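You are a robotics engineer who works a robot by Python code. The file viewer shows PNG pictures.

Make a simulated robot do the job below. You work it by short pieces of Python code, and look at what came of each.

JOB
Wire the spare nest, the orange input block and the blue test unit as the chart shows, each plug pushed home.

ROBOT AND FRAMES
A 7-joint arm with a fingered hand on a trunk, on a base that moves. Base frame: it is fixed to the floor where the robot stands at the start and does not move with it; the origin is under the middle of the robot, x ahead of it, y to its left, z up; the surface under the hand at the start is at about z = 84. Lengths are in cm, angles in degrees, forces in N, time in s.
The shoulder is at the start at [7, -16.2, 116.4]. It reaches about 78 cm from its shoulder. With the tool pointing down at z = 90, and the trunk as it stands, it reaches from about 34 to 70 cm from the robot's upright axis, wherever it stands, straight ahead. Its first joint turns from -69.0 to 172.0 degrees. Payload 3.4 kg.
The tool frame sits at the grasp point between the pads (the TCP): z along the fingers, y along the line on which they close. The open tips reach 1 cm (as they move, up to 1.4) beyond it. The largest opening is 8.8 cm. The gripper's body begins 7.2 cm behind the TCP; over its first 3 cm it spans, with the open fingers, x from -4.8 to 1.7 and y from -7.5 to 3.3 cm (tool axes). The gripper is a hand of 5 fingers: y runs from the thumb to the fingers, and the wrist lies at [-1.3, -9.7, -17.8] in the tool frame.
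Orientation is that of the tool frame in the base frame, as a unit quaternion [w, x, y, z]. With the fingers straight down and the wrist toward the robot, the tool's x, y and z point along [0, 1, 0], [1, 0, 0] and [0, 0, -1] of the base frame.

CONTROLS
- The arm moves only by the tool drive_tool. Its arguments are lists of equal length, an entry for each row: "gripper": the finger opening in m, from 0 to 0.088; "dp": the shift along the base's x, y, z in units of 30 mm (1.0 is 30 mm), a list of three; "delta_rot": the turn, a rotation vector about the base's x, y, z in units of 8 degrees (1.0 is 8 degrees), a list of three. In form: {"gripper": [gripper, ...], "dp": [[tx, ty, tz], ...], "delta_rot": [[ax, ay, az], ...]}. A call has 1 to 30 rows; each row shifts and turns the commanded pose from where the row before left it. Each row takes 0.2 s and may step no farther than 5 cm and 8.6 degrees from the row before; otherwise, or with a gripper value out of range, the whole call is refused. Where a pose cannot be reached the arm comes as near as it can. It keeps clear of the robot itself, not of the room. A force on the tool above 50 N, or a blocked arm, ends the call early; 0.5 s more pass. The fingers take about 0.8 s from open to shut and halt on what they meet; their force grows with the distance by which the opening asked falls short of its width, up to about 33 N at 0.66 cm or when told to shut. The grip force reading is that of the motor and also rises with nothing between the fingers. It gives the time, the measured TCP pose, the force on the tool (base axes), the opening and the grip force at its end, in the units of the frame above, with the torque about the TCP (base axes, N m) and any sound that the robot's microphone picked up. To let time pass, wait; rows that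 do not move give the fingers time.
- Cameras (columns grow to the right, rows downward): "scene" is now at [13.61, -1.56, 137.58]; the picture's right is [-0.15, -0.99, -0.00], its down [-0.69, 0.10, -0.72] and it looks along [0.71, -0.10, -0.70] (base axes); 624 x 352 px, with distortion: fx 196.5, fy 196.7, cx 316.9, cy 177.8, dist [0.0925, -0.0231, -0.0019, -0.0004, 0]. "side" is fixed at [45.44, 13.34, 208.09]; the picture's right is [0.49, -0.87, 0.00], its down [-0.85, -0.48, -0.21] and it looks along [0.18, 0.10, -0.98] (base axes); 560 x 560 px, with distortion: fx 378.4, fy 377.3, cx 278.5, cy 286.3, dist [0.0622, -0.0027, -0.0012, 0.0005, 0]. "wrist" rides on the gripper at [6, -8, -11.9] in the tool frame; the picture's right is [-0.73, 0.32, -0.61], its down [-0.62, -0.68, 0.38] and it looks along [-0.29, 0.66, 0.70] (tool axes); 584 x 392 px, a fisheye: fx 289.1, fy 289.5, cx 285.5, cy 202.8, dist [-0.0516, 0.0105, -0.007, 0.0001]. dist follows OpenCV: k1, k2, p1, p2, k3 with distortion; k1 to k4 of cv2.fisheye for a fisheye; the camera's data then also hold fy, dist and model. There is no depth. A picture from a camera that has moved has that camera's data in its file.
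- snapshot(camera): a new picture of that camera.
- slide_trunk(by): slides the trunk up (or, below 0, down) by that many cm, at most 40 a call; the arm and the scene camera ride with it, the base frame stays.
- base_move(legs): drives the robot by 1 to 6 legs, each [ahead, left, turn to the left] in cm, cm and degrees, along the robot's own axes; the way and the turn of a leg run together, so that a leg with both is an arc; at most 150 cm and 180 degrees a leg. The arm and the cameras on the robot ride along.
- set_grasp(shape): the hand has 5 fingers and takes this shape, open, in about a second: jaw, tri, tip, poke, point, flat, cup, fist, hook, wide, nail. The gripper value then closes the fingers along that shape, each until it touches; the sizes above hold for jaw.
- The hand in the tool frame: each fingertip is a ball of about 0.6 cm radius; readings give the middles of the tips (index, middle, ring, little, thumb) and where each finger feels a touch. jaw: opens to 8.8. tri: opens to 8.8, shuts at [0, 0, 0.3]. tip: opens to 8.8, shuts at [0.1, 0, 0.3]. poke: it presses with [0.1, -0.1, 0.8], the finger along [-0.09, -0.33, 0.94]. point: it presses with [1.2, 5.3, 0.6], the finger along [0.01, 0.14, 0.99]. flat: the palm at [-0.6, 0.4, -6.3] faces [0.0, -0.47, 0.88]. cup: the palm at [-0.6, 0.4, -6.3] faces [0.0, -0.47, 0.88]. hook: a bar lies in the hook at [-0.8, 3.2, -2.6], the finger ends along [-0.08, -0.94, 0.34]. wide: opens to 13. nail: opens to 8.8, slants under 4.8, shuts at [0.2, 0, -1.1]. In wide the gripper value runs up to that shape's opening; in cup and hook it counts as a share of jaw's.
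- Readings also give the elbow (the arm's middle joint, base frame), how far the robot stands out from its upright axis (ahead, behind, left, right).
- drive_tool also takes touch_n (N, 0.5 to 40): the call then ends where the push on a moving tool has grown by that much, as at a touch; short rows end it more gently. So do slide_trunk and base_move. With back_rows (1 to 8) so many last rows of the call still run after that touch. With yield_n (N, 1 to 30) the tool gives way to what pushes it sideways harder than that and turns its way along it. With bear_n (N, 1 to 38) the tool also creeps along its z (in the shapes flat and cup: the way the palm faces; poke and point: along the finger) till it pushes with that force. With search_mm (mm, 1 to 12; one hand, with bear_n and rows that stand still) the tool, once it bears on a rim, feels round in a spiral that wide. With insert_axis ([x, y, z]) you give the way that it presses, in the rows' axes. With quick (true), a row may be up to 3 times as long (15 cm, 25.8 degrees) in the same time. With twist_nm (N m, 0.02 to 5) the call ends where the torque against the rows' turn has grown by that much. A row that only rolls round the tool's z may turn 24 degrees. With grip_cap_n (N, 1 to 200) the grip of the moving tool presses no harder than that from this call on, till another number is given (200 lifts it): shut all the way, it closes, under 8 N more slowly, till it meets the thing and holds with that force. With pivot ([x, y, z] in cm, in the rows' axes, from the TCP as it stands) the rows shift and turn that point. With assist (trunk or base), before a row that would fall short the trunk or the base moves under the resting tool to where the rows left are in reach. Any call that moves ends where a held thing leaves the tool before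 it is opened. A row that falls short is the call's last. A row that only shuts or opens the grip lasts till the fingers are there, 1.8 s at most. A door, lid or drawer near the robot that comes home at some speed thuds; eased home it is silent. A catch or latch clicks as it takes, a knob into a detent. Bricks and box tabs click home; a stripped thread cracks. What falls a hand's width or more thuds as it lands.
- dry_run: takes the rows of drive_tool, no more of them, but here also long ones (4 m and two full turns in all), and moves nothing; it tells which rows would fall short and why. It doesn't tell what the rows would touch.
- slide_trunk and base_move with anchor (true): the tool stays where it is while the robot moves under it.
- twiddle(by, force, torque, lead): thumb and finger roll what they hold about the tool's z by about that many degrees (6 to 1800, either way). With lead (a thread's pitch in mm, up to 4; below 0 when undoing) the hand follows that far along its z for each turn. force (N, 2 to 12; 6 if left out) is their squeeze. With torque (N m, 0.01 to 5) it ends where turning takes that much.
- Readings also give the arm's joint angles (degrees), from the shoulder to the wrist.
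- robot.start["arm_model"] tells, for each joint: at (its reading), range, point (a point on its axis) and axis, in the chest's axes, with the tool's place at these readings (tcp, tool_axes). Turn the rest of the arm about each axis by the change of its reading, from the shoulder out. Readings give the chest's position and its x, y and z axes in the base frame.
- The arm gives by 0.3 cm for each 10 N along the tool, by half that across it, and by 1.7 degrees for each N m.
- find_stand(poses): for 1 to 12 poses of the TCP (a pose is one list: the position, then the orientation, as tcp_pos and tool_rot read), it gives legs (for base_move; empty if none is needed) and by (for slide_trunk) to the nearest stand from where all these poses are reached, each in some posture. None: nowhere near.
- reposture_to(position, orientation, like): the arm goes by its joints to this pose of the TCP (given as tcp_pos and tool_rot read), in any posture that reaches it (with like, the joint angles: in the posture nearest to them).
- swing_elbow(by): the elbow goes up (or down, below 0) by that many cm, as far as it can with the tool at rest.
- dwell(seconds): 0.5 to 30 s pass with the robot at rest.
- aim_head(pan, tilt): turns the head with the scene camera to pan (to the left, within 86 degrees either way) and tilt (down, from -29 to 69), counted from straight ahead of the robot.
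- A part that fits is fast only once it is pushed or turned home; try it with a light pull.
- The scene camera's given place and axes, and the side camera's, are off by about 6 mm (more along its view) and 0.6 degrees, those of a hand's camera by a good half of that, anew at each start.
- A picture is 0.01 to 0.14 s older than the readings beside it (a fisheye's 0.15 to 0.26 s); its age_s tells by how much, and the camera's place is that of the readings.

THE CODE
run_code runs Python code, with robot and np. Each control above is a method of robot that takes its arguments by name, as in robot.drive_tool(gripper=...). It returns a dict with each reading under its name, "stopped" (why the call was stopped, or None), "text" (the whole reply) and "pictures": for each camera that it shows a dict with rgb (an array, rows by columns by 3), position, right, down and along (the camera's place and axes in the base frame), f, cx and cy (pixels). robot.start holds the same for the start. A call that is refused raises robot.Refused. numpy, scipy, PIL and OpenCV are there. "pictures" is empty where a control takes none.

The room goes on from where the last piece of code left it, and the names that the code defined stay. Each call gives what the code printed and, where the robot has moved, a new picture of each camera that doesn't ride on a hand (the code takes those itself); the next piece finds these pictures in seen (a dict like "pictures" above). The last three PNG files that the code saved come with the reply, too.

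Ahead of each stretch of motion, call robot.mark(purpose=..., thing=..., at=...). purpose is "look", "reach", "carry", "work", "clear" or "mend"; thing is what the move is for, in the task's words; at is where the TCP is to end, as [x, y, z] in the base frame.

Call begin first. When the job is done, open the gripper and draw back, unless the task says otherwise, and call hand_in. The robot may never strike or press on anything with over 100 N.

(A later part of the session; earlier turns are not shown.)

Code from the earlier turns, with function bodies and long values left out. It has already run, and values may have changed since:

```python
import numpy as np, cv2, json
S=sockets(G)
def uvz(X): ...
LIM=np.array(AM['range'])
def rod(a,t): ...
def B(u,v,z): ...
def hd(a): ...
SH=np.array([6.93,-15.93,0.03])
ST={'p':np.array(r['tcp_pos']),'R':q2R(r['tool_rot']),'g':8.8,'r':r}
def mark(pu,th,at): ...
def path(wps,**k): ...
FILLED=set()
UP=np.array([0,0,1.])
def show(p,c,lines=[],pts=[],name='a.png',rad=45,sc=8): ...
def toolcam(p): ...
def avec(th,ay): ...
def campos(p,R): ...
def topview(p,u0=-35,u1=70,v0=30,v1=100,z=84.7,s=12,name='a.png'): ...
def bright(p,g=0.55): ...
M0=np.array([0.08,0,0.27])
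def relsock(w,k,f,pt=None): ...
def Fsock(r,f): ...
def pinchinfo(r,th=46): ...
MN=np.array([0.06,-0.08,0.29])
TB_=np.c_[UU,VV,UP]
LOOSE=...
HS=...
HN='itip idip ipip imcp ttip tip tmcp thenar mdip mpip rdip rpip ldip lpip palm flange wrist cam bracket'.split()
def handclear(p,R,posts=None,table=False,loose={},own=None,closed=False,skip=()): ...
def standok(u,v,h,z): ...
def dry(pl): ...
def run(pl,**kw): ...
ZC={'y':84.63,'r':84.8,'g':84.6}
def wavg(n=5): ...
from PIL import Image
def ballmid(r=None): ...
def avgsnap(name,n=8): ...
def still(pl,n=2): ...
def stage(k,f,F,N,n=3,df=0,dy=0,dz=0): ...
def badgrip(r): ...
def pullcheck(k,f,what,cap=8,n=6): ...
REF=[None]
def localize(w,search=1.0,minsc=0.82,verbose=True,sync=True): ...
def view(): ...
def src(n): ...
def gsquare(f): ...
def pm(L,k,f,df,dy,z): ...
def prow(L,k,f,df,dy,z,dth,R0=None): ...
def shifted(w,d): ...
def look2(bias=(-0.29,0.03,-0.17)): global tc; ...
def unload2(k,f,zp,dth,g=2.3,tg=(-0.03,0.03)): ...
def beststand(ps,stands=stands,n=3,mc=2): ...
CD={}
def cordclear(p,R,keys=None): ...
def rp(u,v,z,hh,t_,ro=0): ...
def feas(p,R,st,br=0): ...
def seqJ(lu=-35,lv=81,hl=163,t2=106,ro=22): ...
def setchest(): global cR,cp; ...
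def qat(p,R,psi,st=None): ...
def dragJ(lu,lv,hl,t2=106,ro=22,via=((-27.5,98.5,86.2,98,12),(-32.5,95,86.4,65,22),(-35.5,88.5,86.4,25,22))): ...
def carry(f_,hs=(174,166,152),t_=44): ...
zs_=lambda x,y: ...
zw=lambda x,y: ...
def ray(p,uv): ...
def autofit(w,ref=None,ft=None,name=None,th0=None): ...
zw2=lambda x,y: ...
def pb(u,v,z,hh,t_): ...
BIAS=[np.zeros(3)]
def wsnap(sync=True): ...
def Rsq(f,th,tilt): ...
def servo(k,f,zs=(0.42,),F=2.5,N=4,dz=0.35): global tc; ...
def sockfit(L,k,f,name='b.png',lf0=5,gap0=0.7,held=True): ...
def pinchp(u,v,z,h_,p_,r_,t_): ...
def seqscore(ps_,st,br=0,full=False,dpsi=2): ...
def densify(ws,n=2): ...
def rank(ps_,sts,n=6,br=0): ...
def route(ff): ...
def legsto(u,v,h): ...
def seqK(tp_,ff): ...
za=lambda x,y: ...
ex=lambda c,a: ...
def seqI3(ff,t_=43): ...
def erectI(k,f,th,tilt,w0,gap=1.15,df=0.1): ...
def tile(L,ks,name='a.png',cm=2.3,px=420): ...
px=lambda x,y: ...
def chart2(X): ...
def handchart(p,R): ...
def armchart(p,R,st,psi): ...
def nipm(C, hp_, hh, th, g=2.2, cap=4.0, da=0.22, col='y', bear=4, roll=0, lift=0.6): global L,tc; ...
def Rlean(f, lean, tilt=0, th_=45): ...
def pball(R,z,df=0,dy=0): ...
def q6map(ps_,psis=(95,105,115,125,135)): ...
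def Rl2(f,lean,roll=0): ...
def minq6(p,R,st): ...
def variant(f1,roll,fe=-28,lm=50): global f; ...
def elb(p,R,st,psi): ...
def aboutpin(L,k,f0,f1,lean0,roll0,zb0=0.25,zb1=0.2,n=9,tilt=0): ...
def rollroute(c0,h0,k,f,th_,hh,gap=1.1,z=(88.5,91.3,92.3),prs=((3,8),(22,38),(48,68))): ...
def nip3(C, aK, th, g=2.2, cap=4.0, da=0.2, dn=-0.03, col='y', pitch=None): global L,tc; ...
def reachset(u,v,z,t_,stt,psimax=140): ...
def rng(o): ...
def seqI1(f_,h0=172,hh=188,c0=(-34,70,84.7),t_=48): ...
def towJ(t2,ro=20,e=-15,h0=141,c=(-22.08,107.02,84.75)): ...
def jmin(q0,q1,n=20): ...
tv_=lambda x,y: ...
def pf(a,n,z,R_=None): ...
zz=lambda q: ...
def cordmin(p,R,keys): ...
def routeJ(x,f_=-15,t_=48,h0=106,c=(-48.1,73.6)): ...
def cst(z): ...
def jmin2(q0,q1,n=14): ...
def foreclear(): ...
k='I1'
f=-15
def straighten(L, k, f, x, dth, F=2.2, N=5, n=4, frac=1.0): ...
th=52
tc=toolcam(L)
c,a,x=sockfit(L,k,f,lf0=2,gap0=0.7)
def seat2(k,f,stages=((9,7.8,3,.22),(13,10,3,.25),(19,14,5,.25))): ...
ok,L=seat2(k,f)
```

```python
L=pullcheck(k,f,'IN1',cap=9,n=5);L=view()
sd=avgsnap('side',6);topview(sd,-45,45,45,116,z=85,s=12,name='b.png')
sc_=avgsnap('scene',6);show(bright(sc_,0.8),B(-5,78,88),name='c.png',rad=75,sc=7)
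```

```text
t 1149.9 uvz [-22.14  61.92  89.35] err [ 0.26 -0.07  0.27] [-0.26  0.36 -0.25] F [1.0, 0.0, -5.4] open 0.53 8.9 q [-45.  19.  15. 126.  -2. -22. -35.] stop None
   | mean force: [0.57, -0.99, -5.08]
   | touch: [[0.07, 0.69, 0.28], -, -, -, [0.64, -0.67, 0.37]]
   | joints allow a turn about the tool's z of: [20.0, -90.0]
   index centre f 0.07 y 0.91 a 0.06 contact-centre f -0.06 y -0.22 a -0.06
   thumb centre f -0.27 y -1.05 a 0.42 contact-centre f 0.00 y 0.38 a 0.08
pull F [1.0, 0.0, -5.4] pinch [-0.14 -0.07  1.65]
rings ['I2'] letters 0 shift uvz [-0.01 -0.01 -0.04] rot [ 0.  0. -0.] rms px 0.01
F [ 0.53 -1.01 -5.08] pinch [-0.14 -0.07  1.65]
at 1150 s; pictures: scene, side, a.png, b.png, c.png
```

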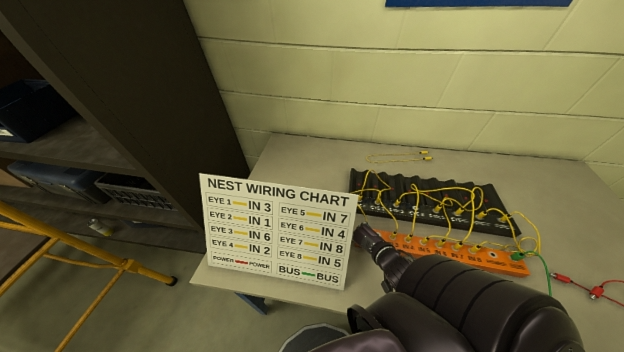

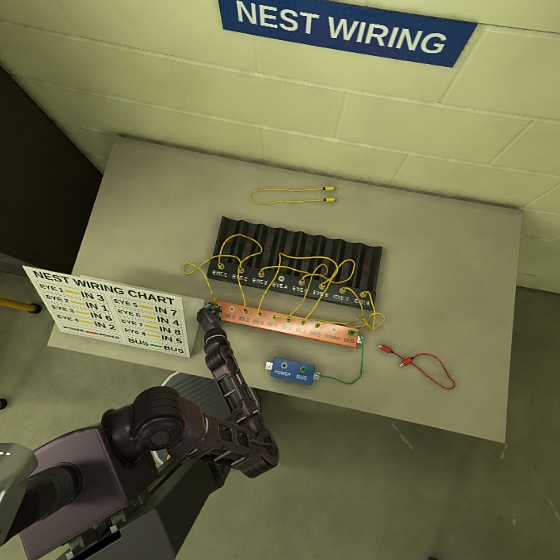

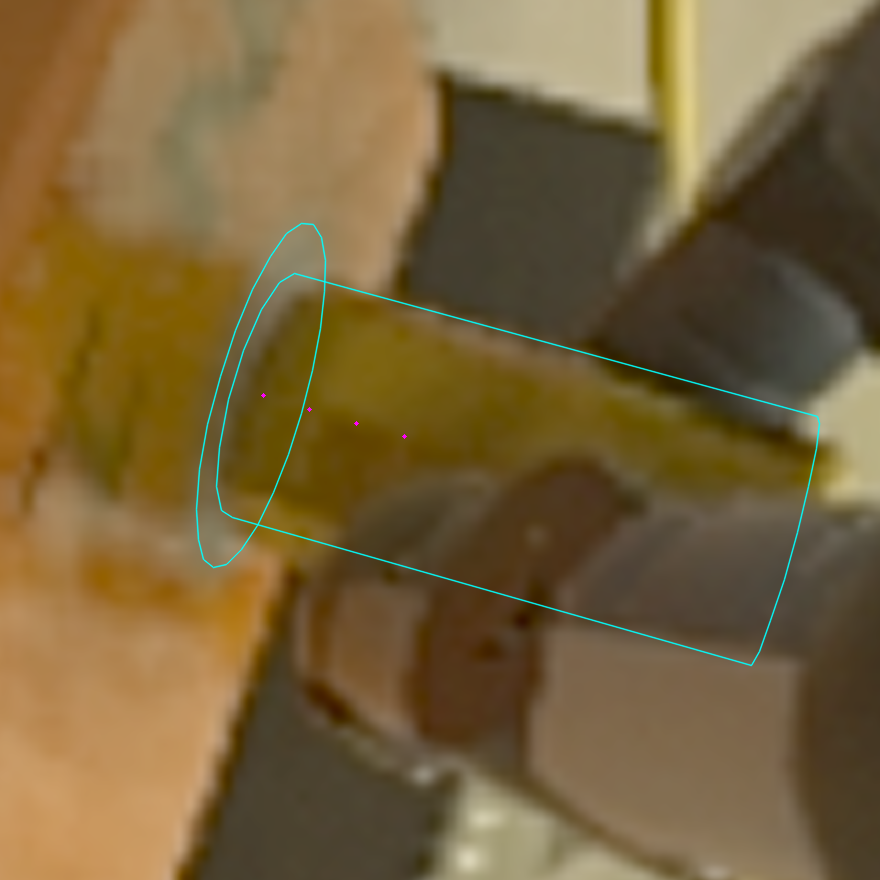

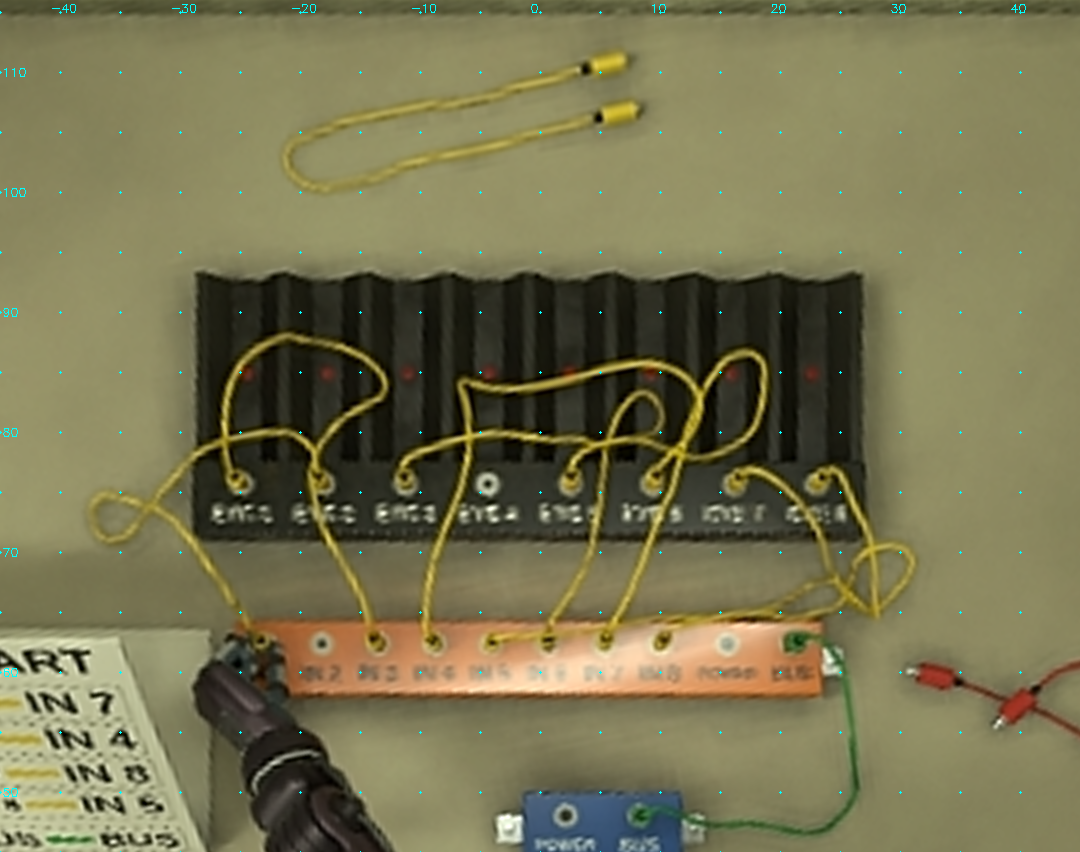

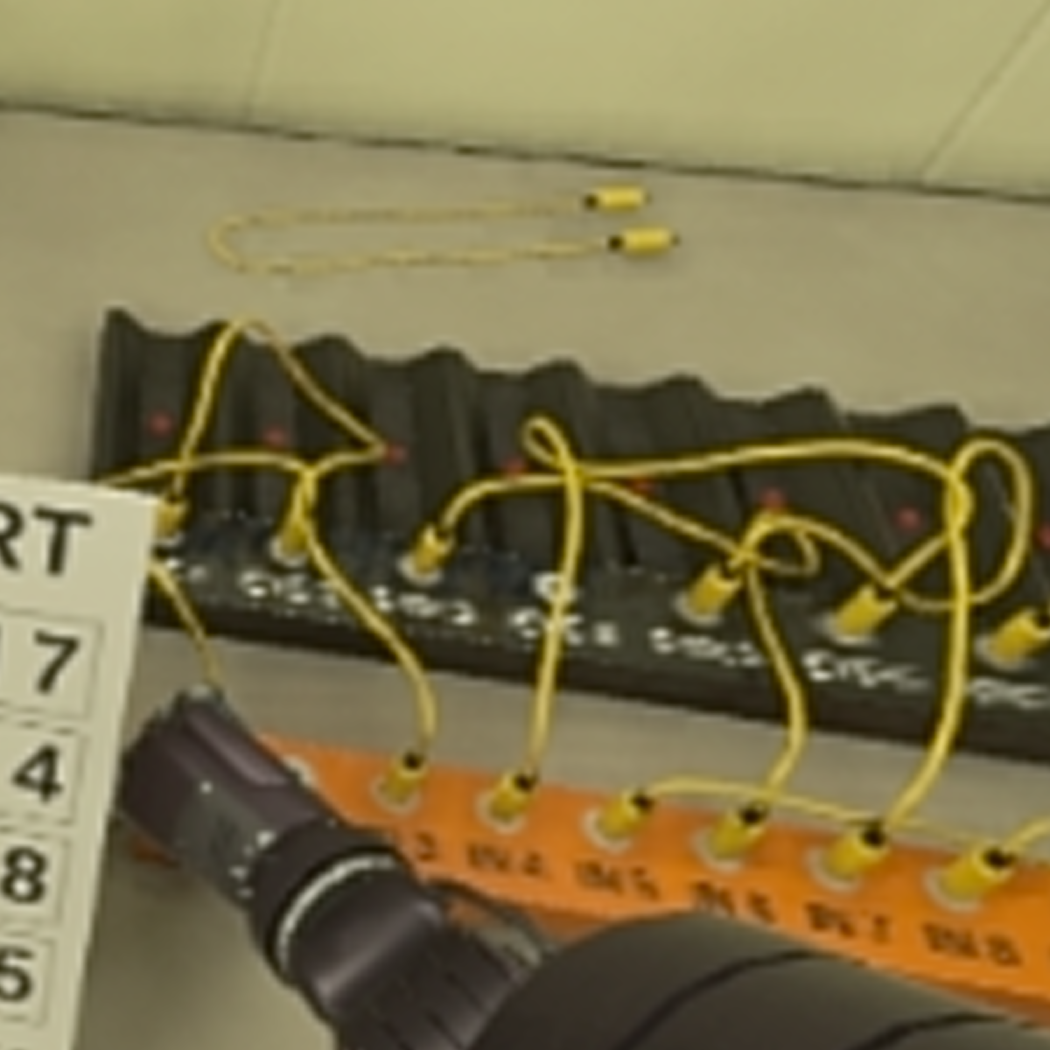

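```python
R=ST['R'];a0=ST['p']-[0,0,0.3]
Ra=Rsq(-8,40,0);Rb_=Rsq(0,28,0)
ws=[(a0-hd(f)*1.0+B(0.2,0,0)+[0,0,2.2],R,2.5),(B(-19,60,95)-Ra@M0,Ra,2.5),(B(-13,65,101)-Rb_@M0,Rb_,2.5)]
pl=[(a0,R,2.5)]*2+path(ws,p0=a0,R0=R,g0=2.5,blend=1.5)
print(len(pl),[handchart(p,R_)[0] for p,R_,_ in pl],[(i,cordclear(p,R_,['K','D'])) for i,(p,R_,_) in enumerate(pl) if cordclear(p,R_,['K','D'])]);assert dry(pl)
mark('clear','plug in socket IN1',pl[-1][0]);r=run(pl,grip_cap_n=4);BIAS[0]=np.zeros(3);LOOSE.pop('J1')
L=localize(wavg(4),minsc=0.7);Image.fromarray(cv2.resize(bright(L,0.7)['rgb'],None,fx=2,fy=2,interpolation=cv2.INTER_CUBIC)).save('c.png')
sd2=avgsnap('side',6);sc2=avgsnap('scene',6)
```

```text
10 [3.3, 3.3, 2.8, 2.6, 3.9, 5.0, 7.3, 9.6, 11.2, 12.0] []
t 1152.3 uvz [-12.48  64.44 101.6 ] err [-0.33 -0.64  0.32] [ 0.22  0.07 -0.03] F [-0.9, -0.4, -0.5] open 2.45 0.0 q [-64.  42.  60. 124.  92. -52. -76.] stop None
   | joints allow a turn about the tool's z of: [90.0, -60.0]
rings ['E4', 'I2'] letters 0 shift uvz [-0.46 -0.11 -0.22] rot [0.06 0.09 0.02] rms px 0.08
at 1152 s; pictures: scene, side, c.png
```

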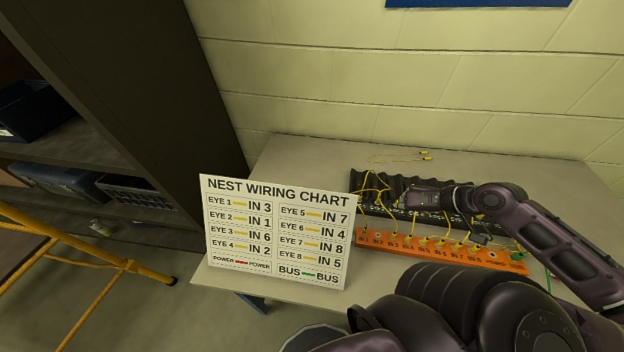

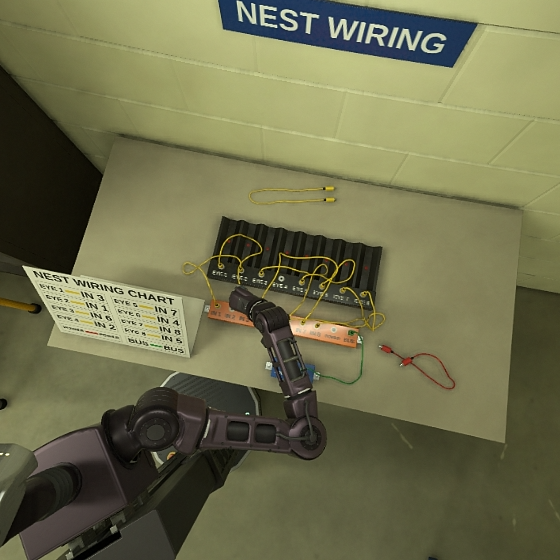

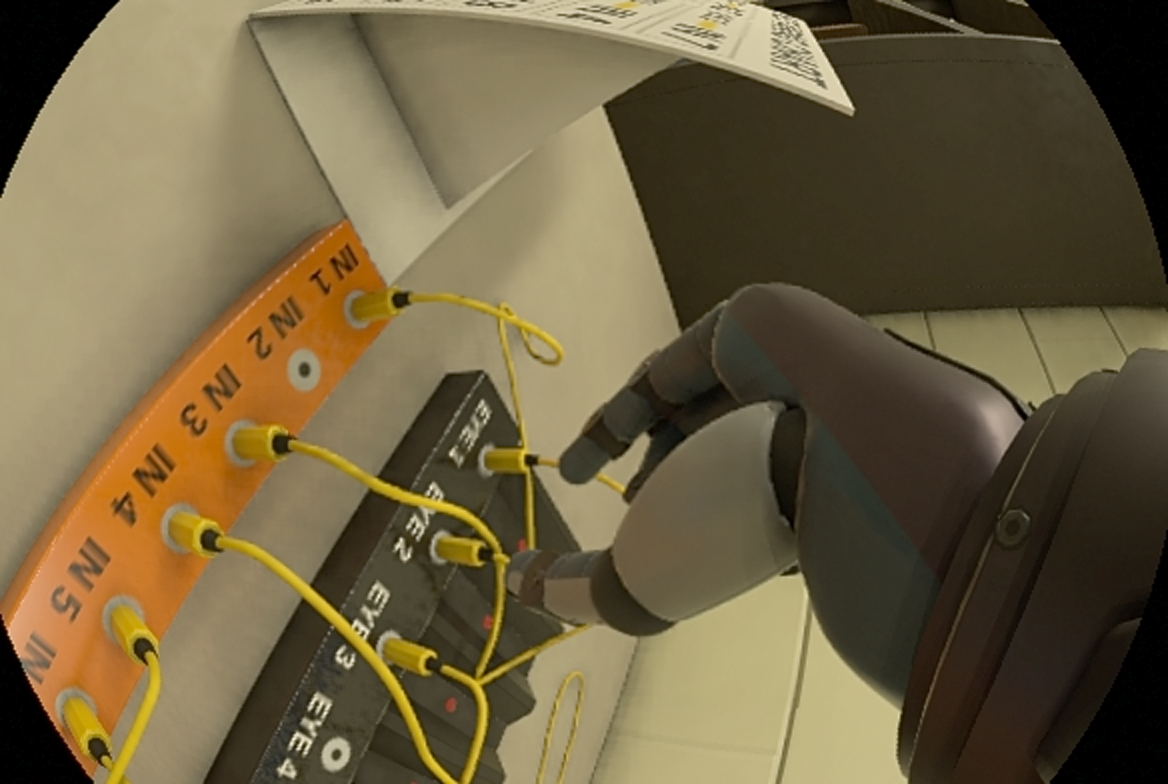

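```python
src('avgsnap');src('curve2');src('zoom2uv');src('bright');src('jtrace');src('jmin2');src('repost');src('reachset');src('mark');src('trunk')
print({k_:np.array(v_).shape for k_,v_ in CD.items()})
print(M0,MN,ZC,LOOSE,FILLED)
print(LIM)
```

```text
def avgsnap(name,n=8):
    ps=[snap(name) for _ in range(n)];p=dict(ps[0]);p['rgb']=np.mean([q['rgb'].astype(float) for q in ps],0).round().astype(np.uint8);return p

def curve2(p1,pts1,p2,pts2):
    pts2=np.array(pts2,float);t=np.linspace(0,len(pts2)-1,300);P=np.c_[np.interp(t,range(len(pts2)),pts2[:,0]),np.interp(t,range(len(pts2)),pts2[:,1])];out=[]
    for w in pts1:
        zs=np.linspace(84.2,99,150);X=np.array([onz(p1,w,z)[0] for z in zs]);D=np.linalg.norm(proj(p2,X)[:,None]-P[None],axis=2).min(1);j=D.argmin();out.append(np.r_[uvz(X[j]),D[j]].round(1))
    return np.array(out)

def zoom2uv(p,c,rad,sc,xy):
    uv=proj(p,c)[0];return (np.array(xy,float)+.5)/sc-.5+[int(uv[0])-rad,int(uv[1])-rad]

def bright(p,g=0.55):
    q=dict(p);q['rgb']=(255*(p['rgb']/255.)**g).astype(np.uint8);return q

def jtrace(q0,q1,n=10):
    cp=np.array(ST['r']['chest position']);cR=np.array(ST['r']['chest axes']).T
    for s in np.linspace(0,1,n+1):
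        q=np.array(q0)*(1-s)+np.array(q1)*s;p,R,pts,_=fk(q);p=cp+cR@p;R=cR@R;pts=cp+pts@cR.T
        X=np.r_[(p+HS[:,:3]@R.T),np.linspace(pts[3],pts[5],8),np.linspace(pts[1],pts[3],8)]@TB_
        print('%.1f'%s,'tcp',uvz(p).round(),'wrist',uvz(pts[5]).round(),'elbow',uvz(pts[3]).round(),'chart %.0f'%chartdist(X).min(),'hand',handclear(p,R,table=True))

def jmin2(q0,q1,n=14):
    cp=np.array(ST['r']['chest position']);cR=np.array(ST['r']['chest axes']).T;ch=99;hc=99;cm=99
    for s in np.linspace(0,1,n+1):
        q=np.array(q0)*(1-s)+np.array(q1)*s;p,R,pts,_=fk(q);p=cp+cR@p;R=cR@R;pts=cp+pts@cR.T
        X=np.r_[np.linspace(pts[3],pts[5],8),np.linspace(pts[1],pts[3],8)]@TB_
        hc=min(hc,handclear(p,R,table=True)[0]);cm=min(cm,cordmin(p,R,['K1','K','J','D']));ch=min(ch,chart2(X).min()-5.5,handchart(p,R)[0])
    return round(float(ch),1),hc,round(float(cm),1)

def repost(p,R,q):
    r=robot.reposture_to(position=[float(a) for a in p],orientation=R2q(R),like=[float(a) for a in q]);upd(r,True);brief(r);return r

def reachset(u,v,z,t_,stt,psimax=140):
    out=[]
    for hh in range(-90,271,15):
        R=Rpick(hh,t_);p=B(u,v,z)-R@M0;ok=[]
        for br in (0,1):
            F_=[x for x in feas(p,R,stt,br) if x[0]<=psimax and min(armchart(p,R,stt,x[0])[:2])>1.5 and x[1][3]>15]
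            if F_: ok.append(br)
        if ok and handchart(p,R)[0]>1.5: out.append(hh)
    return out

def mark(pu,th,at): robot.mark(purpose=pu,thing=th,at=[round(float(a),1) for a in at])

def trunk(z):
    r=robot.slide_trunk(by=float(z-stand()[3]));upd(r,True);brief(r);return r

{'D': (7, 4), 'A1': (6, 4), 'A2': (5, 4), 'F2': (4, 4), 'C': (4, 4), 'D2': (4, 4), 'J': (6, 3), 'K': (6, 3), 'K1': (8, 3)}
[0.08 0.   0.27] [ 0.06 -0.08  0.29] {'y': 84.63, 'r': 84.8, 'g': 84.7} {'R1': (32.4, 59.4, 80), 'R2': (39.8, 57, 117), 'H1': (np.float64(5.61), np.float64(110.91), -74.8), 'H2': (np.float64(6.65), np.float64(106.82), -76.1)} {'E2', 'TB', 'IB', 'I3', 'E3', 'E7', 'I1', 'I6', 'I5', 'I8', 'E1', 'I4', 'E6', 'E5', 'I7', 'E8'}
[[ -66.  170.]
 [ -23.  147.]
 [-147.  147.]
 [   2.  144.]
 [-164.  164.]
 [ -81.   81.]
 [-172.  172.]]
at 1152 s; pictures: none, as the robot has not moved
```

```python
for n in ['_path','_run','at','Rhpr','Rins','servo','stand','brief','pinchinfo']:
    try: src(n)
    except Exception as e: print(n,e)
topview(sd2,-50,60,40,118,z=84.7,s=11,name='a.png')
Image.fromarray(cv2.resize(sc2['rgb'],None,fx=2.2,fy=2.2,interpolation=cv2.INTER_CUBIC)).save('b.png')
Image.fromarray(cv2.resize(sd2['rgb'],None,fx=2,fy=2,interpolation=cv2.INTER_CUBIC)).save('c.png')
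for k_ in CD: print(k_,np.round(CD[k_][:,:3],1).tolist())
```

```text
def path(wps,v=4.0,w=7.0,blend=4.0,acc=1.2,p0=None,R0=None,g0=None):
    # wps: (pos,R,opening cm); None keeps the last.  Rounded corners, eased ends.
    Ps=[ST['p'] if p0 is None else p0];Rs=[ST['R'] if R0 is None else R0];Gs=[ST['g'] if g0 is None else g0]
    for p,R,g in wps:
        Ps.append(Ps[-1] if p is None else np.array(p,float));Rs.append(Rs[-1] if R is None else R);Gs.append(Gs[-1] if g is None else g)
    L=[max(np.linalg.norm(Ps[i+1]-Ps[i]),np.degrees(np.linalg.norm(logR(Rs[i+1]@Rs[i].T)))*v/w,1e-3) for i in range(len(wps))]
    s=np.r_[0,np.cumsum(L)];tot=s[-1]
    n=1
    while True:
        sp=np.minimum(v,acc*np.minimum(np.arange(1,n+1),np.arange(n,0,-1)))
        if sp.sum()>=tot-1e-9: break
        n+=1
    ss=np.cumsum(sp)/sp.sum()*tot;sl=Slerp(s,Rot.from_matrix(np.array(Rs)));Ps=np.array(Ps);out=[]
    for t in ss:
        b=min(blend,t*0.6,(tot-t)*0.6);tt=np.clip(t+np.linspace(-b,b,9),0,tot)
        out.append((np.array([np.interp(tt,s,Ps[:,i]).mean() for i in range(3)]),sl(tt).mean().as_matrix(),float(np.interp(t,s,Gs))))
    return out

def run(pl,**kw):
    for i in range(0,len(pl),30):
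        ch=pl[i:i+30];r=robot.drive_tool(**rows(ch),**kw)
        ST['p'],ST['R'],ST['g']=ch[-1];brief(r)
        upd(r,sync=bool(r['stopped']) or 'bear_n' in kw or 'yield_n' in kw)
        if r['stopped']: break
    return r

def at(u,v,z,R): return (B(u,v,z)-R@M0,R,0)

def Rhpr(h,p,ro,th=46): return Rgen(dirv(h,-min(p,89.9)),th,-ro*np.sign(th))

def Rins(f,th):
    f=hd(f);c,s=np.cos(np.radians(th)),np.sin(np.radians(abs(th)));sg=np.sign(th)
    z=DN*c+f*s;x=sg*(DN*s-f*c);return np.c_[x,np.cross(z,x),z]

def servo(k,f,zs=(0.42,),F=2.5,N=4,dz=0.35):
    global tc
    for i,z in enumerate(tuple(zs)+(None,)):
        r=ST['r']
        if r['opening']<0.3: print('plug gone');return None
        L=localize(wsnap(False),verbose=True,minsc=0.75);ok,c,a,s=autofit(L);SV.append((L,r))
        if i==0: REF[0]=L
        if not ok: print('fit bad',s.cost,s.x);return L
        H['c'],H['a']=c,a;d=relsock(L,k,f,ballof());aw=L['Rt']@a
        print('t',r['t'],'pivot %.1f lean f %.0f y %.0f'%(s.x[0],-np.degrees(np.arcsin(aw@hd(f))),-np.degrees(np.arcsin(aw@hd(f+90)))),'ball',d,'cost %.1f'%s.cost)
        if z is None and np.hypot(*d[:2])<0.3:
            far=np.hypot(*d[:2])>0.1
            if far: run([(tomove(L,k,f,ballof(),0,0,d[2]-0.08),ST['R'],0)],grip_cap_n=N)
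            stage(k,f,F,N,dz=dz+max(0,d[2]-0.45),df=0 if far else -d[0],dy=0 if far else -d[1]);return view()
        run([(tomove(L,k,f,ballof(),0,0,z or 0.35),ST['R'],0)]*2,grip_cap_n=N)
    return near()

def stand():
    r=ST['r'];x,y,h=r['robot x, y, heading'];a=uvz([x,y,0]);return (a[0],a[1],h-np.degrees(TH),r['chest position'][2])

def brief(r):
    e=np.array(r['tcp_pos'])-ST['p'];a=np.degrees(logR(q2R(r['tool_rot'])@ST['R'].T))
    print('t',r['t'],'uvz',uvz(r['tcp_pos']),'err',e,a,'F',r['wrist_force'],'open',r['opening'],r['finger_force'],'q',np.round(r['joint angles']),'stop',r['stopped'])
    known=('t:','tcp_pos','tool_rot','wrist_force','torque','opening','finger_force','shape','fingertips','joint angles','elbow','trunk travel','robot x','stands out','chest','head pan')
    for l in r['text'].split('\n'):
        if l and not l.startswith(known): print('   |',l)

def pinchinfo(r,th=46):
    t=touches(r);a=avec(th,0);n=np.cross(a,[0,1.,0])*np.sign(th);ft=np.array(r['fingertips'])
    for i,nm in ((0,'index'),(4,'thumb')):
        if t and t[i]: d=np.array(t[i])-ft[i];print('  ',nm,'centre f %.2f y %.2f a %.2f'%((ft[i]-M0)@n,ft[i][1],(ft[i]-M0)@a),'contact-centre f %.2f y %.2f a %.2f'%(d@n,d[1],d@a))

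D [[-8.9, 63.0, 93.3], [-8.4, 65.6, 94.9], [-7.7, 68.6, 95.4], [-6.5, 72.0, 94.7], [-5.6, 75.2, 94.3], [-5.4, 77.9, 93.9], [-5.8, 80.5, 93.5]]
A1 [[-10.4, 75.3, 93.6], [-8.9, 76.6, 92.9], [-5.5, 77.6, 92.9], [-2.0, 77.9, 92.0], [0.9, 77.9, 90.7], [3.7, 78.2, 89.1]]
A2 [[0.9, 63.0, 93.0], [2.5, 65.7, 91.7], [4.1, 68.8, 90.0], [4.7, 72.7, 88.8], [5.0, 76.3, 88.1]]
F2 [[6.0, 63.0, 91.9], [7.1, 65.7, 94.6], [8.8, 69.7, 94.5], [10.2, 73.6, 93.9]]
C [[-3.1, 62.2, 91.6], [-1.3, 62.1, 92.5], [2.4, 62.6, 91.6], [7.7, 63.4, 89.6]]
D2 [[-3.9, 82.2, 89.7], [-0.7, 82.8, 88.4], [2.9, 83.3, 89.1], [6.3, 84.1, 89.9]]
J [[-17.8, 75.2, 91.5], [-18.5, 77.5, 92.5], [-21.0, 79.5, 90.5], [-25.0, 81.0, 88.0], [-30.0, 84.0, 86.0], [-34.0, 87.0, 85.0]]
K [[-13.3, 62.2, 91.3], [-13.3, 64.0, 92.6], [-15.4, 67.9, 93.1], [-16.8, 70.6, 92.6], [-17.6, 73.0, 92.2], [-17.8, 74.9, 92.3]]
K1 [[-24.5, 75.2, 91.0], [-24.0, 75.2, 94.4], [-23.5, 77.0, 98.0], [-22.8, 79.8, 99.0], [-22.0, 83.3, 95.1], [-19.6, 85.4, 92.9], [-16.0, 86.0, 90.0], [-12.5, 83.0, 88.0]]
at 1152 s; pictures: a.png, b.png, c.png
```

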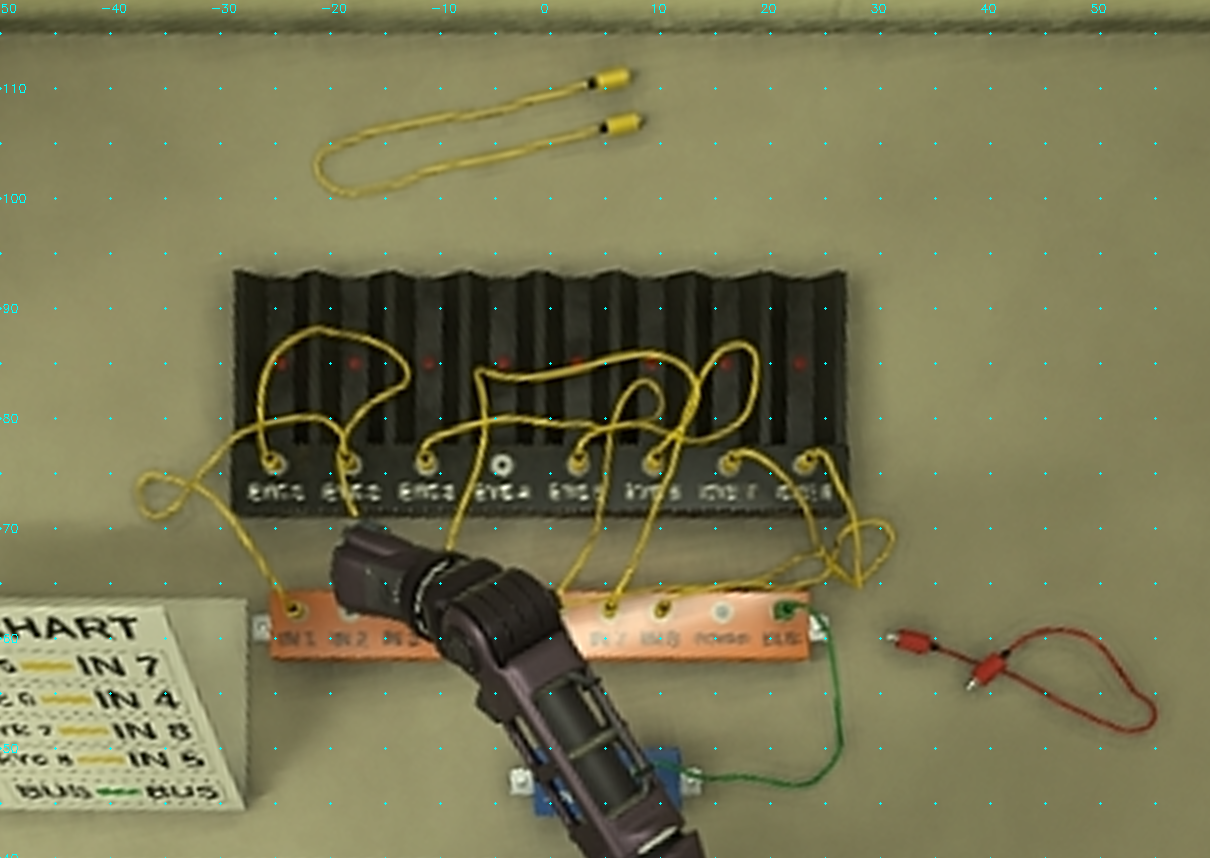

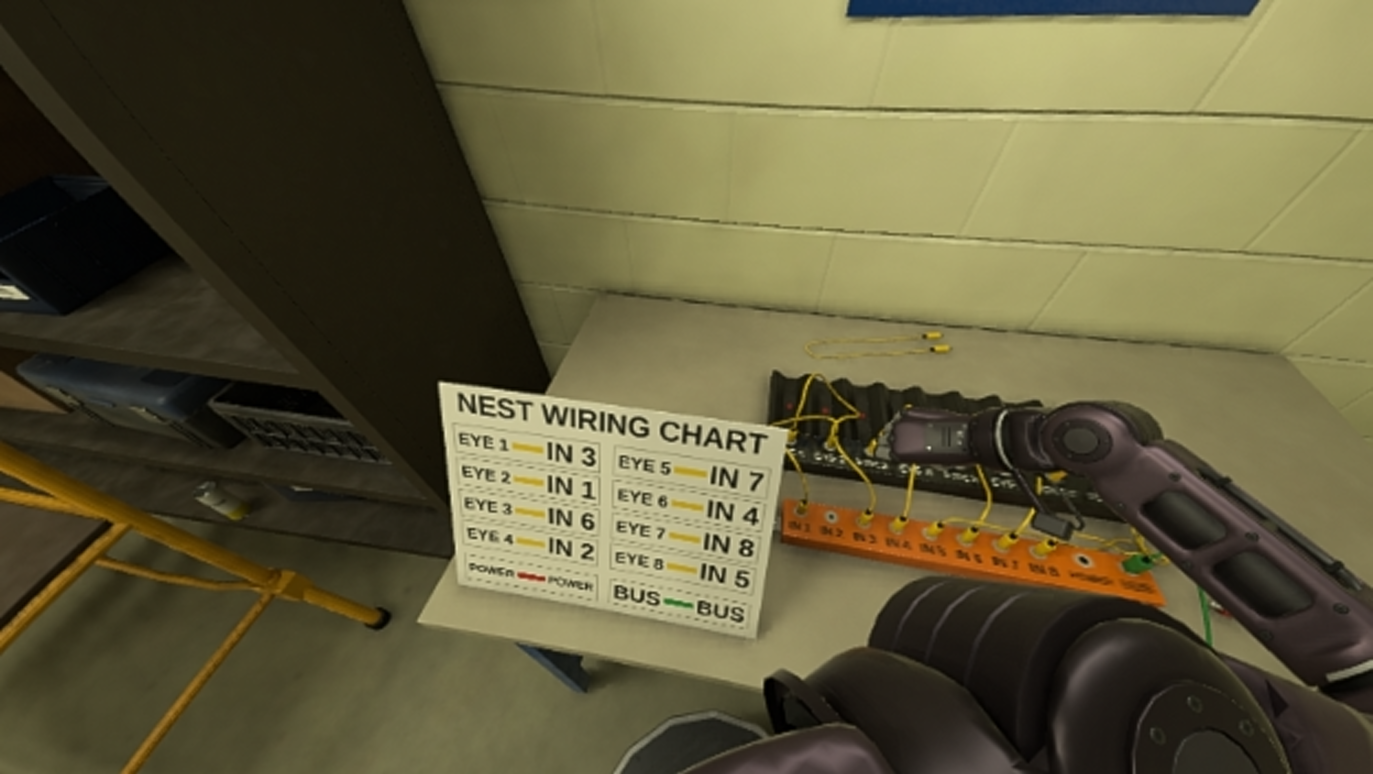

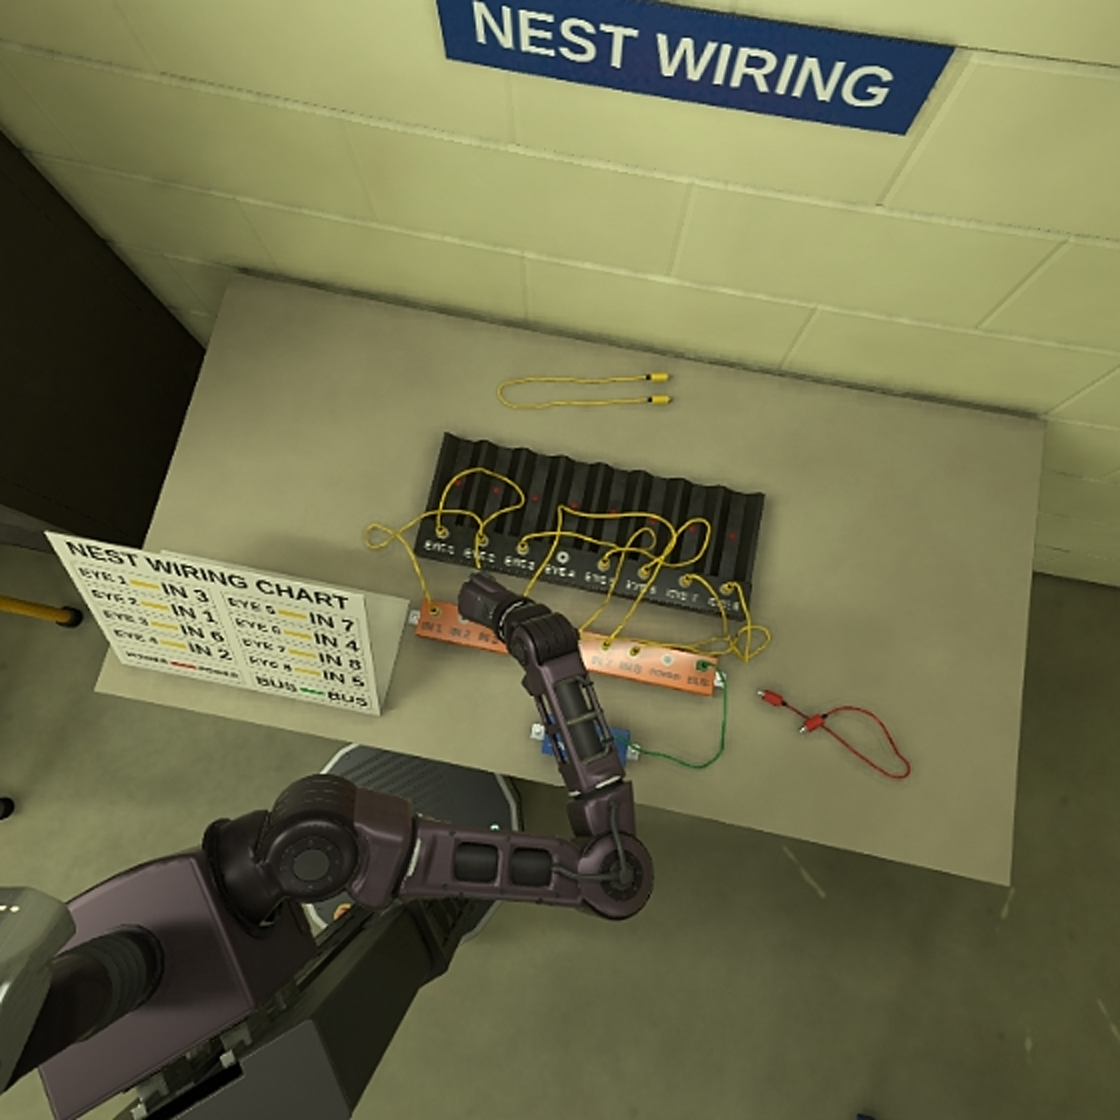

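```python
import time
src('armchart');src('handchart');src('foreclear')
def rng(l):
    if not l: return '-'
    o=[];s=l[0];p_=l[0]
    for x in l[1:]+[None]:
        if x is None or x-p_>15.1: o.append('%d..%d'%(s,p_));s=x
        p_=x
    return ','.join(o)
def rset(u,v,t_,stt,ro=0):
    out=[]
    for hh in range(-120,330,15):
        p,R=rp(u,v,84.7,hh,t_,ro)
        if any(seqscore([(p,R)],stt,br)>3 for br in (0,1)): out.append(hh)
    return rng(out)
t0=time.time()
for stt in [(-24,33.7,30,124),(-15,35,45,124),(0,35,60,122),(-5,36,80,122)]:
    print(stt,standok(*stt))
    for (u,v) in [(6.65,106.8),(-12,97),(5,97)]:
        print('  ',(u,v),[(t_,rset(u,v,t_,stt)) for t_ in (48,65,90,118,132)])
print(time.time()-t0)
```

```text
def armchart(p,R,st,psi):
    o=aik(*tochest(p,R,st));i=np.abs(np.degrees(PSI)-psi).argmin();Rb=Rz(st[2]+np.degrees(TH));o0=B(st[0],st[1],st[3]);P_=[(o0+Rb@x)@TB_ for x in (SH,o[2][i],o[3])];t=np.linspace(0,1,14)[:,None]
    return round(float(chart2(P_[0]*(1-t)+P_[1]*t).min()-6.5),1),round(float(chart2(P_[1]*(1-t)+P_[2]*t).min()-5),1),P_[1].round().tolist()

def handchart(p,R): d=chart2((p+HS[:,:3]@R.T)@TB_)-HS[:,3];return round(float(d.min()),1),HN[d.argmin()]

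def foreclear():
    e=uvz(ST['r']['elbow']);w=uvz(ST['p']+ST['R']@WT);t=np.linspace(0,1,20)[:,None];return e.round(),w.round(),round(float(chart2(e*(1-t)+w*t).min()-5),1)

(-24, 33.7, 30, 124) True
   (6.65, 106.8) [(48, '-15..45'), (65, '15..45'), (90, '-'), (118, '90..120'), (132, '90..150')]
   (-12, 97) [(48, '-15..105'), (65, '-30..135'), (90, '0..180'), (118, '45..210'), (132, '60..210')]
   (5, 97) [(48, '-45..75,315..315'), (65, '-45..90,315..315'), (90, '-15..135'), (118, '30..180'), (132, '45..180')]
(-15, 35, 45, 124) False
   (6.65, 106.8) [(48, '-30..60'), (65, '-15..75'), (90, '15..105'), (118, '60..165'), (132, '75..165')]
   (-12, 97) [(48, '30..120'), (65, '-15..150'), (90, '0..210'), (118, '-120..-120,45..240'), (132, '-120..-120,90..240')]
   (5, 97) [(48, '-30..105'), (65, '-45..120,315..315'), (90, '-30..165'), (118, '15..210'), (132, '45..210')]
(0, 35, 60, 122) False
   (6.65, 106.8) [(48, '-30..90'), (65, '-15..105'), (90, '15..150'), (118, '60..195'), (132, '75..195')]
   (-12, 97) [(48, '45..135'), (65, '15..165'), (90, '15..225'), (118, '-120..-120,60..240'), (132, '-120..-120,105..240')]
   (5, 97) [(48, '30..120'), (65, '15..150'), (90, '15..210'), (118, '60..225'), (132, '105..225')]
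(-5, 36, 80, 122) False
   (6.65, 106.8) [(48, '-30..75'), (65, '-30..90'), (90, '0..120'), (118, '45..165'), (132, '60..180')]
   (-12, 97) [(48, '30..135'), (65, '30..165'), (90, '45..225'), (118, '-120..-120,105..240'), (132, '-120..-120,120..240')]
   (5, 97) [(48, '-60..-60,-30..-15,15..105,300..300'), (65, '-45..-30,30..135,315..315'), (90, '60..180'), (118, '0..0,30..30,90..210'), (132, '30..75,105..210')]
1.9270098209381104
at 1152 s; pictures: none, as the robot has not moved
```

```python
print(list(zip(HN,HS.round(1).tolist())))
CD['J']=np.array([[-17.8,75.2,91.3],[-18.8,77.5,92.8],[-22,78.6,92.5],[-26.5,77.8,90.5],[-30.5,74.5,88],[-35,71.5,86]])
CD['J2']=np.array([[-22.5,62.15,91],[-23.5,64,92.3],[-26,68,91],[-30,72,88.5],[-35,74,86]])
def los(p,R,X,keys=None):
    c=campos(p,R);o=[]
    for q in keys or CD:
        P_=CD[q][:,:3];t=np.linspace(0,len(P_)-1,60);P_=np.stack([np.interp(t,range(len(P_)),P_[:,i]) for i in range(3)],1)
        d=X-c;s=np.clip((P_-c)@d/(d@d),0.05,1);e=np.linalg.norm(P_-c-s[:,None]*d,axis=1)/s;i=e.argmin()
        if e[i]<1.8: o.append((q,round(float(e[i]),1)))
    for q in FILLED:
        P_=uvz(S[q])+np.outer(np.linspace(0,3.2,8),[0,0,1]);d=X-c;s=np.clip((P_-c)@d/(d@d),0.05,1);e=(np.linalg.norm(P_-c-s[:,None]*d,axis=1)-0.65)/s
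        if e.min()<1.2: o.append((q,round(float(e.min()),1)))
    return o
for k_ in ('E4','I2'):
  for t_ in (46,40):
    for f_ in range(-60,76,15):
        R=Rsq(f_,t_,0);p=S[k_]+[0,0,1.35]-R@M0;p2=p+[0,0,1.1]
        print(k_,t_,f_,'hand',handclear(p,R,closed=True),'cord',cordclear(p,R),'los',los(p2,R,uvz(S[k_])+[0,0,0.8]),'ch',handchart(p,R)[0])
```

```text
[('itip', [0.0, 2.2, 0.3, 0.7]), ('idip', [0.2, 2.9, -1.3, 0.8]), ('ipip', [0.5, 3.3, -3.2, 0.9]), ('imcp', [0.9, 2.3, -6.0, 1.1]), ('ttip', [0.0, -2.2, 0.2, 0.7]), ('tip', [0.2, -2.9, -1.6, 0.8]), ('tmcp', [0.3, -3.2, -4.0, 1.1]), ('thenar', [0.2, -3.2, -7.0, 1.7]), ('mdip', [-0.9, 0.5, -2.9, 0.8]), ('mpip', [-0.8, 2.2, -3.2, 0.8]), ('rdip', [-2.2, 0.3, -3.5, 0.8]), ('rpip', [-2.3, 2.0, -3.6, 0.8]), ('ldip', [-3.3, 0.2, -4.3, 0.7]), ('lpip', [-3.7, 1.6, -4.3, 0.7]), ('palm', [-1.3, -1.0, -8.5, 3.3]), ('flange', [-1.3, -5.5, -12.3, 4.0]), ('wrist', [-1.3, -9.7, -17.8, 4.5]), ('cam', [6.4, -8.8, -12.7, 2.1]), ('bracket', [3.8, -7.5, -13.0, 1.0])]
E4 46 -60 hand (0.7, 'imcp/12') cord [('D', 'palm', -1.6), ('A1', 'rpip', -0.0), ('K', 'cam', 0.5)] los [] ch 14.2
E4 46 -45 hand (0.7, 'itip/2') cord [('D', 'palm', -2.7), ('A1', 'rpip', 0.5)] los [] ch 17.8
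E4 46 -30 hand (0.7, 'itip/2') cord [('D', 'palm', -2.3)] los [] ch 21.8
E4 46 -15 hand (0.7, 'itip/2') cord [('D', 'palm', -1.0)] los [] ch 25.0
E4 46 0 hand (0.4, 'cam/22') cord [('D', 'lpip', -0.7), ('F2', 'cam', 0.1), ('C', 'cam', 0.2)] los [('A2', 1.8)] ch 26.2
E4 46 15 hand (0.7, 'itip/2') cord [('D', 'lpip', -0.6), ('F2', 'cam', -1.0)] los [] ch 27.5
E4 46 30 hand (0.7, 'itip/2') cord [('D', 'lpip', -0.2), ('F2', 'bracket', -0.6)] los [] ch 28.8
E4 46 45 hand (0.7, 'itip/2') cord [('D', 'lpip', 0.2), ('F2', 'bracket', -0.3)] los [] ch 29.5
E4 46 60 hand (0.7, 'itip/2') cord [('A1', 'tmcp', 0.3)] los [('E5', -0.5)] ch 30.1
E4 46 75 hand (0.7, 'itip/2') cord [('A1', 'tmcp', -0.8)] los [('A1', 1.4)] ch 30.4
E4 40 -60 hand (0.6, 'itip/2') cord [('D', 'palm', -1.7), ('A1', 'imcp', -0.1)] los [] ch 15.5
E4 40 -45 hand (0.6, 'itip/2') cord [('D', 'palm', -2.2), ('A1', 'rpip', 0.2)] los [] ch 18.9
E4 40 -30 hand (0.6, 'itip/2') cord [('D', 'palm', -1.8)] los [] ch 22.6
E4 40 -15 hand (0.6, 'itip/2') cord [('D', 'palm', -0.8)] los [] ch 25.4
E4 40 0 hand (0.6, 'itip/2') cord [('D', 'lpip', -0.6)] los [] ch 26.4
E4 40 15 hand (0.6, 'itip/2') cord [('D', 'lpip', -0.7), ('F2', 'cam', -1.4)] los [] ch 27.6
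E4 40 30 hand (0.6, 'itip/2') cord [('D', 'lpip', -0.6), ('F2', 'cam', -0.7)] los [] ch 28.7
E4 40 45 hand (0.6, 'itip/2') cord [('D', 'lpip', -0.3), ('F2', 'cam', -0.8)] los [] ch 29.4
E4 40 60 hand (0.6, 'itip/2') cord [('D', 'lpip', 0.1), ('A1', 'tmcp', 0.2)] los [('E5', 0.3)] ch 29.8
E4 40 75 hand (0.6, 'itip/2') cord [('D', 'lpip', 0.5), ('A1', 'tmcp', -0.8)] los [('A1', 1.4)] ch 30.1
I2 46 -60 hand (0.1, 'ipip/14') cord [('J2', 'imcp', 0.2)] los [] ch 0.9
I2 46 -45 hand (-0.9, 'ipip/14') cord [('J2', 'ipip', -0.3)] los [] ch 4.1
I2 46 -30 hand (-0.6, 'ipip/14') cord [('J2', 'ipip', -0.0)] los [] ch 6.3
I2 46 -15 hand (0.5, 'ipip/14') cord [] los [] ch 7.4
I2 46 0 hand (0.6, 'itip/0') cord [] los [] ch 8.7
I2 46 15 hand (0.6, 'itip/0') cord [] los [] ch 10.0
I2 46 30 hand (-0.1, 'tmcp/11') cord [('K', 'tmcp', 0.0)] los [] ch 11.1
I2 46 45 hand (-0.6, 'tmcp/11') cord [('K', 'tmcp', -1.1)] los [('I3', 0.5)] ch 11.8
I2 46 60 hand (-0.1, 'tmcp/11') cord [('D', 'flange', -0.0), ('A2', 'cam', 0.3), ('C', 'cam', -1.3), ('K', 'tmcp', -0.5)] los [('I3', -0.5), ('I4', 1.0)] ch 12.4
I2 46 75 hand (0.6, 'itip/0') cord [('D', 'flange', -1.0), ('K', 'thenar', -0.3)] los [('I3', 1.0)] ch 12.7
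I2 40 -60 hand (0.3, 'ipip/14') cord [('J2', 'imcp', 0.3)] los [] ch 1.5
I2 40 -45 hand (-0.5, 'ipip/14') cord [('J2', 'ipip', -0.3)] los [] ch 4.8
I2 40 -30 hand (-0.5, 'ipip/14') cord [('J2', 'ipip', -0.3)] los [] ch 6.8
I2 40 -15 hand (0.4, 'ipip/14') cord [] los [] ch 7.8
I2 40 0 hand (0.6, 'itip/0') cord [] los [] ch 8.9
I2 40 15 hand (0.6, 'itip/0') cord [] los [] ch 10.0
I2 40 30 hand (0.0, 'tmcp/11') cord [('K', 'tmcp', -0.2)] los [] ch 11.0
I2 40 45 hand (-0.2, 'tmcp/11') cord [('K', 'tmcp', -1.0)] los [('I3', 0.4)] ch 11.7
I2 40 60 hand (0.3, 'tmcp/11') cord [('D', 'flange', 0.4), ('C', 'cam', -0.1), ('K', 'tmcp', -0.5)] los [('I3', -0.4)] ch 12.1
I2 40 75 hand (0.6, 'itip/0') cord [('D', 'flange', -0.0), ('K', 'thenar', -0.4)] los [('I3', 1.1)] ch 12.3
at 1152 s; pictures: none, as the robot has not moved
```

```python
print(SH)
def wallv(p,R):
    Hs=HS.copy();Hs[[0,4],1]*=0.8;X=(p+Hs[:,:3]@R.T)@TB_;d=X[:,1]+Hs[:,3];return round(float(d.max()),1),HN[d.argmax()],round(float((X[:,2]-Hs[:,3])[[2,3,6,7,14,15,17]].min()),1)
for t_ in (118,125,132): print(t_,wallv(*rp(5.6,110.9,84.63,105,t_)))
res=[]
for u in range(-24,13,4):
  for h_ in (0,10,20,30,40,50):
    v=max([v for v in np.arange(20,43,0.5) if standok(u,v,h_,122)] or [0])
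    for z in (116,120,124):
        stt=(u,v,h_,z)
        if not standok(*stt): continue
        sc=[max(seqscore([rp(5.6,110.9,84.63,105,t_)],stt,br) for br in (0,1)) for t_ in (118,125,132)]
        res.append((round(max(sc),1),stt,np.round(sc).tolist()))
res.sort(reverse=True)
for r_ in res[:30]: print(r_)
```

```text
[  6.93 -15.93   0.03]
118 (114.5, 'ipip', 86.6)
125 (114.5, 'ipip', 86.3)
132 (114.4, 'ipip', 86.0)
(28.1, (-8, np.float64(39.5), 10, 116), [28.0, 26.0, 25.0])
(28.0, (-12, np.float64(42.5), 0, 116), [28.0, 26.0, 26.0])
(27.5, (-12, np.float64(34.5), 30, 116), [26.0, 27.0, 26.0])
(27.0, (-8, np.float64(34.5), 30, 116), [26.0, 27.0, 25.0])
(26.9, (-8, np.float64(42.5), 0, 116), [27.0, 27.0, 23.0])
(26.3, (-16, np.float64(34.5), 30, 116), [24.0, 26.0, 26.0])
(26.1, (-4, np.float64(37.0), 20, 116), [26.0, 25.0, 24.0])
(25.3, (-4, np.float64(42.5), 0, 116), [25.0, 24.0, 22.0])
(25.3, (-20, np.float64(34.5), 30, 116), [20.0, 23.0, 25.0])
(25.1, (-4, np.float64(39.5), 10, 116), [25.0, 24.0, 22.0])
(24.9, (-4, np.float64(34.5), 30, 116), [25.0, 25.0, 24.0])
(24.0, (-12, np.float64(42.5), 0, 120), [24.0, 24.0, 23.0])
(22.8, (-12, np.float64(32.0), 40, 116), [20.0, 22.0, 23.0])
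(22.6, (-8, np.float64(32.0), 40, 116), [21.0, 22.0, 23.0])
(21.9, (0, np.float64(37.0), 20, 116), [22.0, 20.0, 18.0])
(21.9, (-8, np.float64(42.5), 0, 120), [22.0, 21.0, 19.0])
(21.7, (0, np.float64(34.5), 30, 116), [22.0, 21.0, 19.0])
(21.3, (-4, np.float64(32.0), 40, 116), [21.0, 21.0, 21.0])
(21.3, (-24, np.float64(34.5), 30, 116), [14.0, 18.0, 21.0])
(21.1, (-16, np.float64(32.0), 40, 116), [16.0, 19.0, 21.0])
(20.9, (-8, np.float64(39.5), 10, 120), [21.0, 20.0, 18.0])
(19.9, (0, np.float64(39.5), 10, 116), [20.0, 18.0, 14.0])
(19.6, (-12, np.float64(34.5), 30, 120), [18.0, 20.0, 19.0])
(19.5, (0, np.float64(42.5), 0, 116), [20.0, 17.0, 13.0])
(19.1, (-8, np.float64(34.5), 30, 120), [19.0, 19.0, 18.0])
(18.9, (-16, np.float64(34.5), 30, 120), [16.0, 18.0, 19.0])
(18.6, (0, np.float64(32.0), 40, 116), [19.0, 18.0, 16.0])
(18.5, (-4, np.float64(37.0), 20, 120), [18.0, 17.0, 15.0])
(17.6, (-4, np.float64(42.5), 0, 120), [18.0, 15.0, 12.0])
(17.5, (-20, np.float64(32.0), 40, 116), [10.0, 15.0, 17.0])
at 1152 s; pictures: none, as the robot has not moved
```

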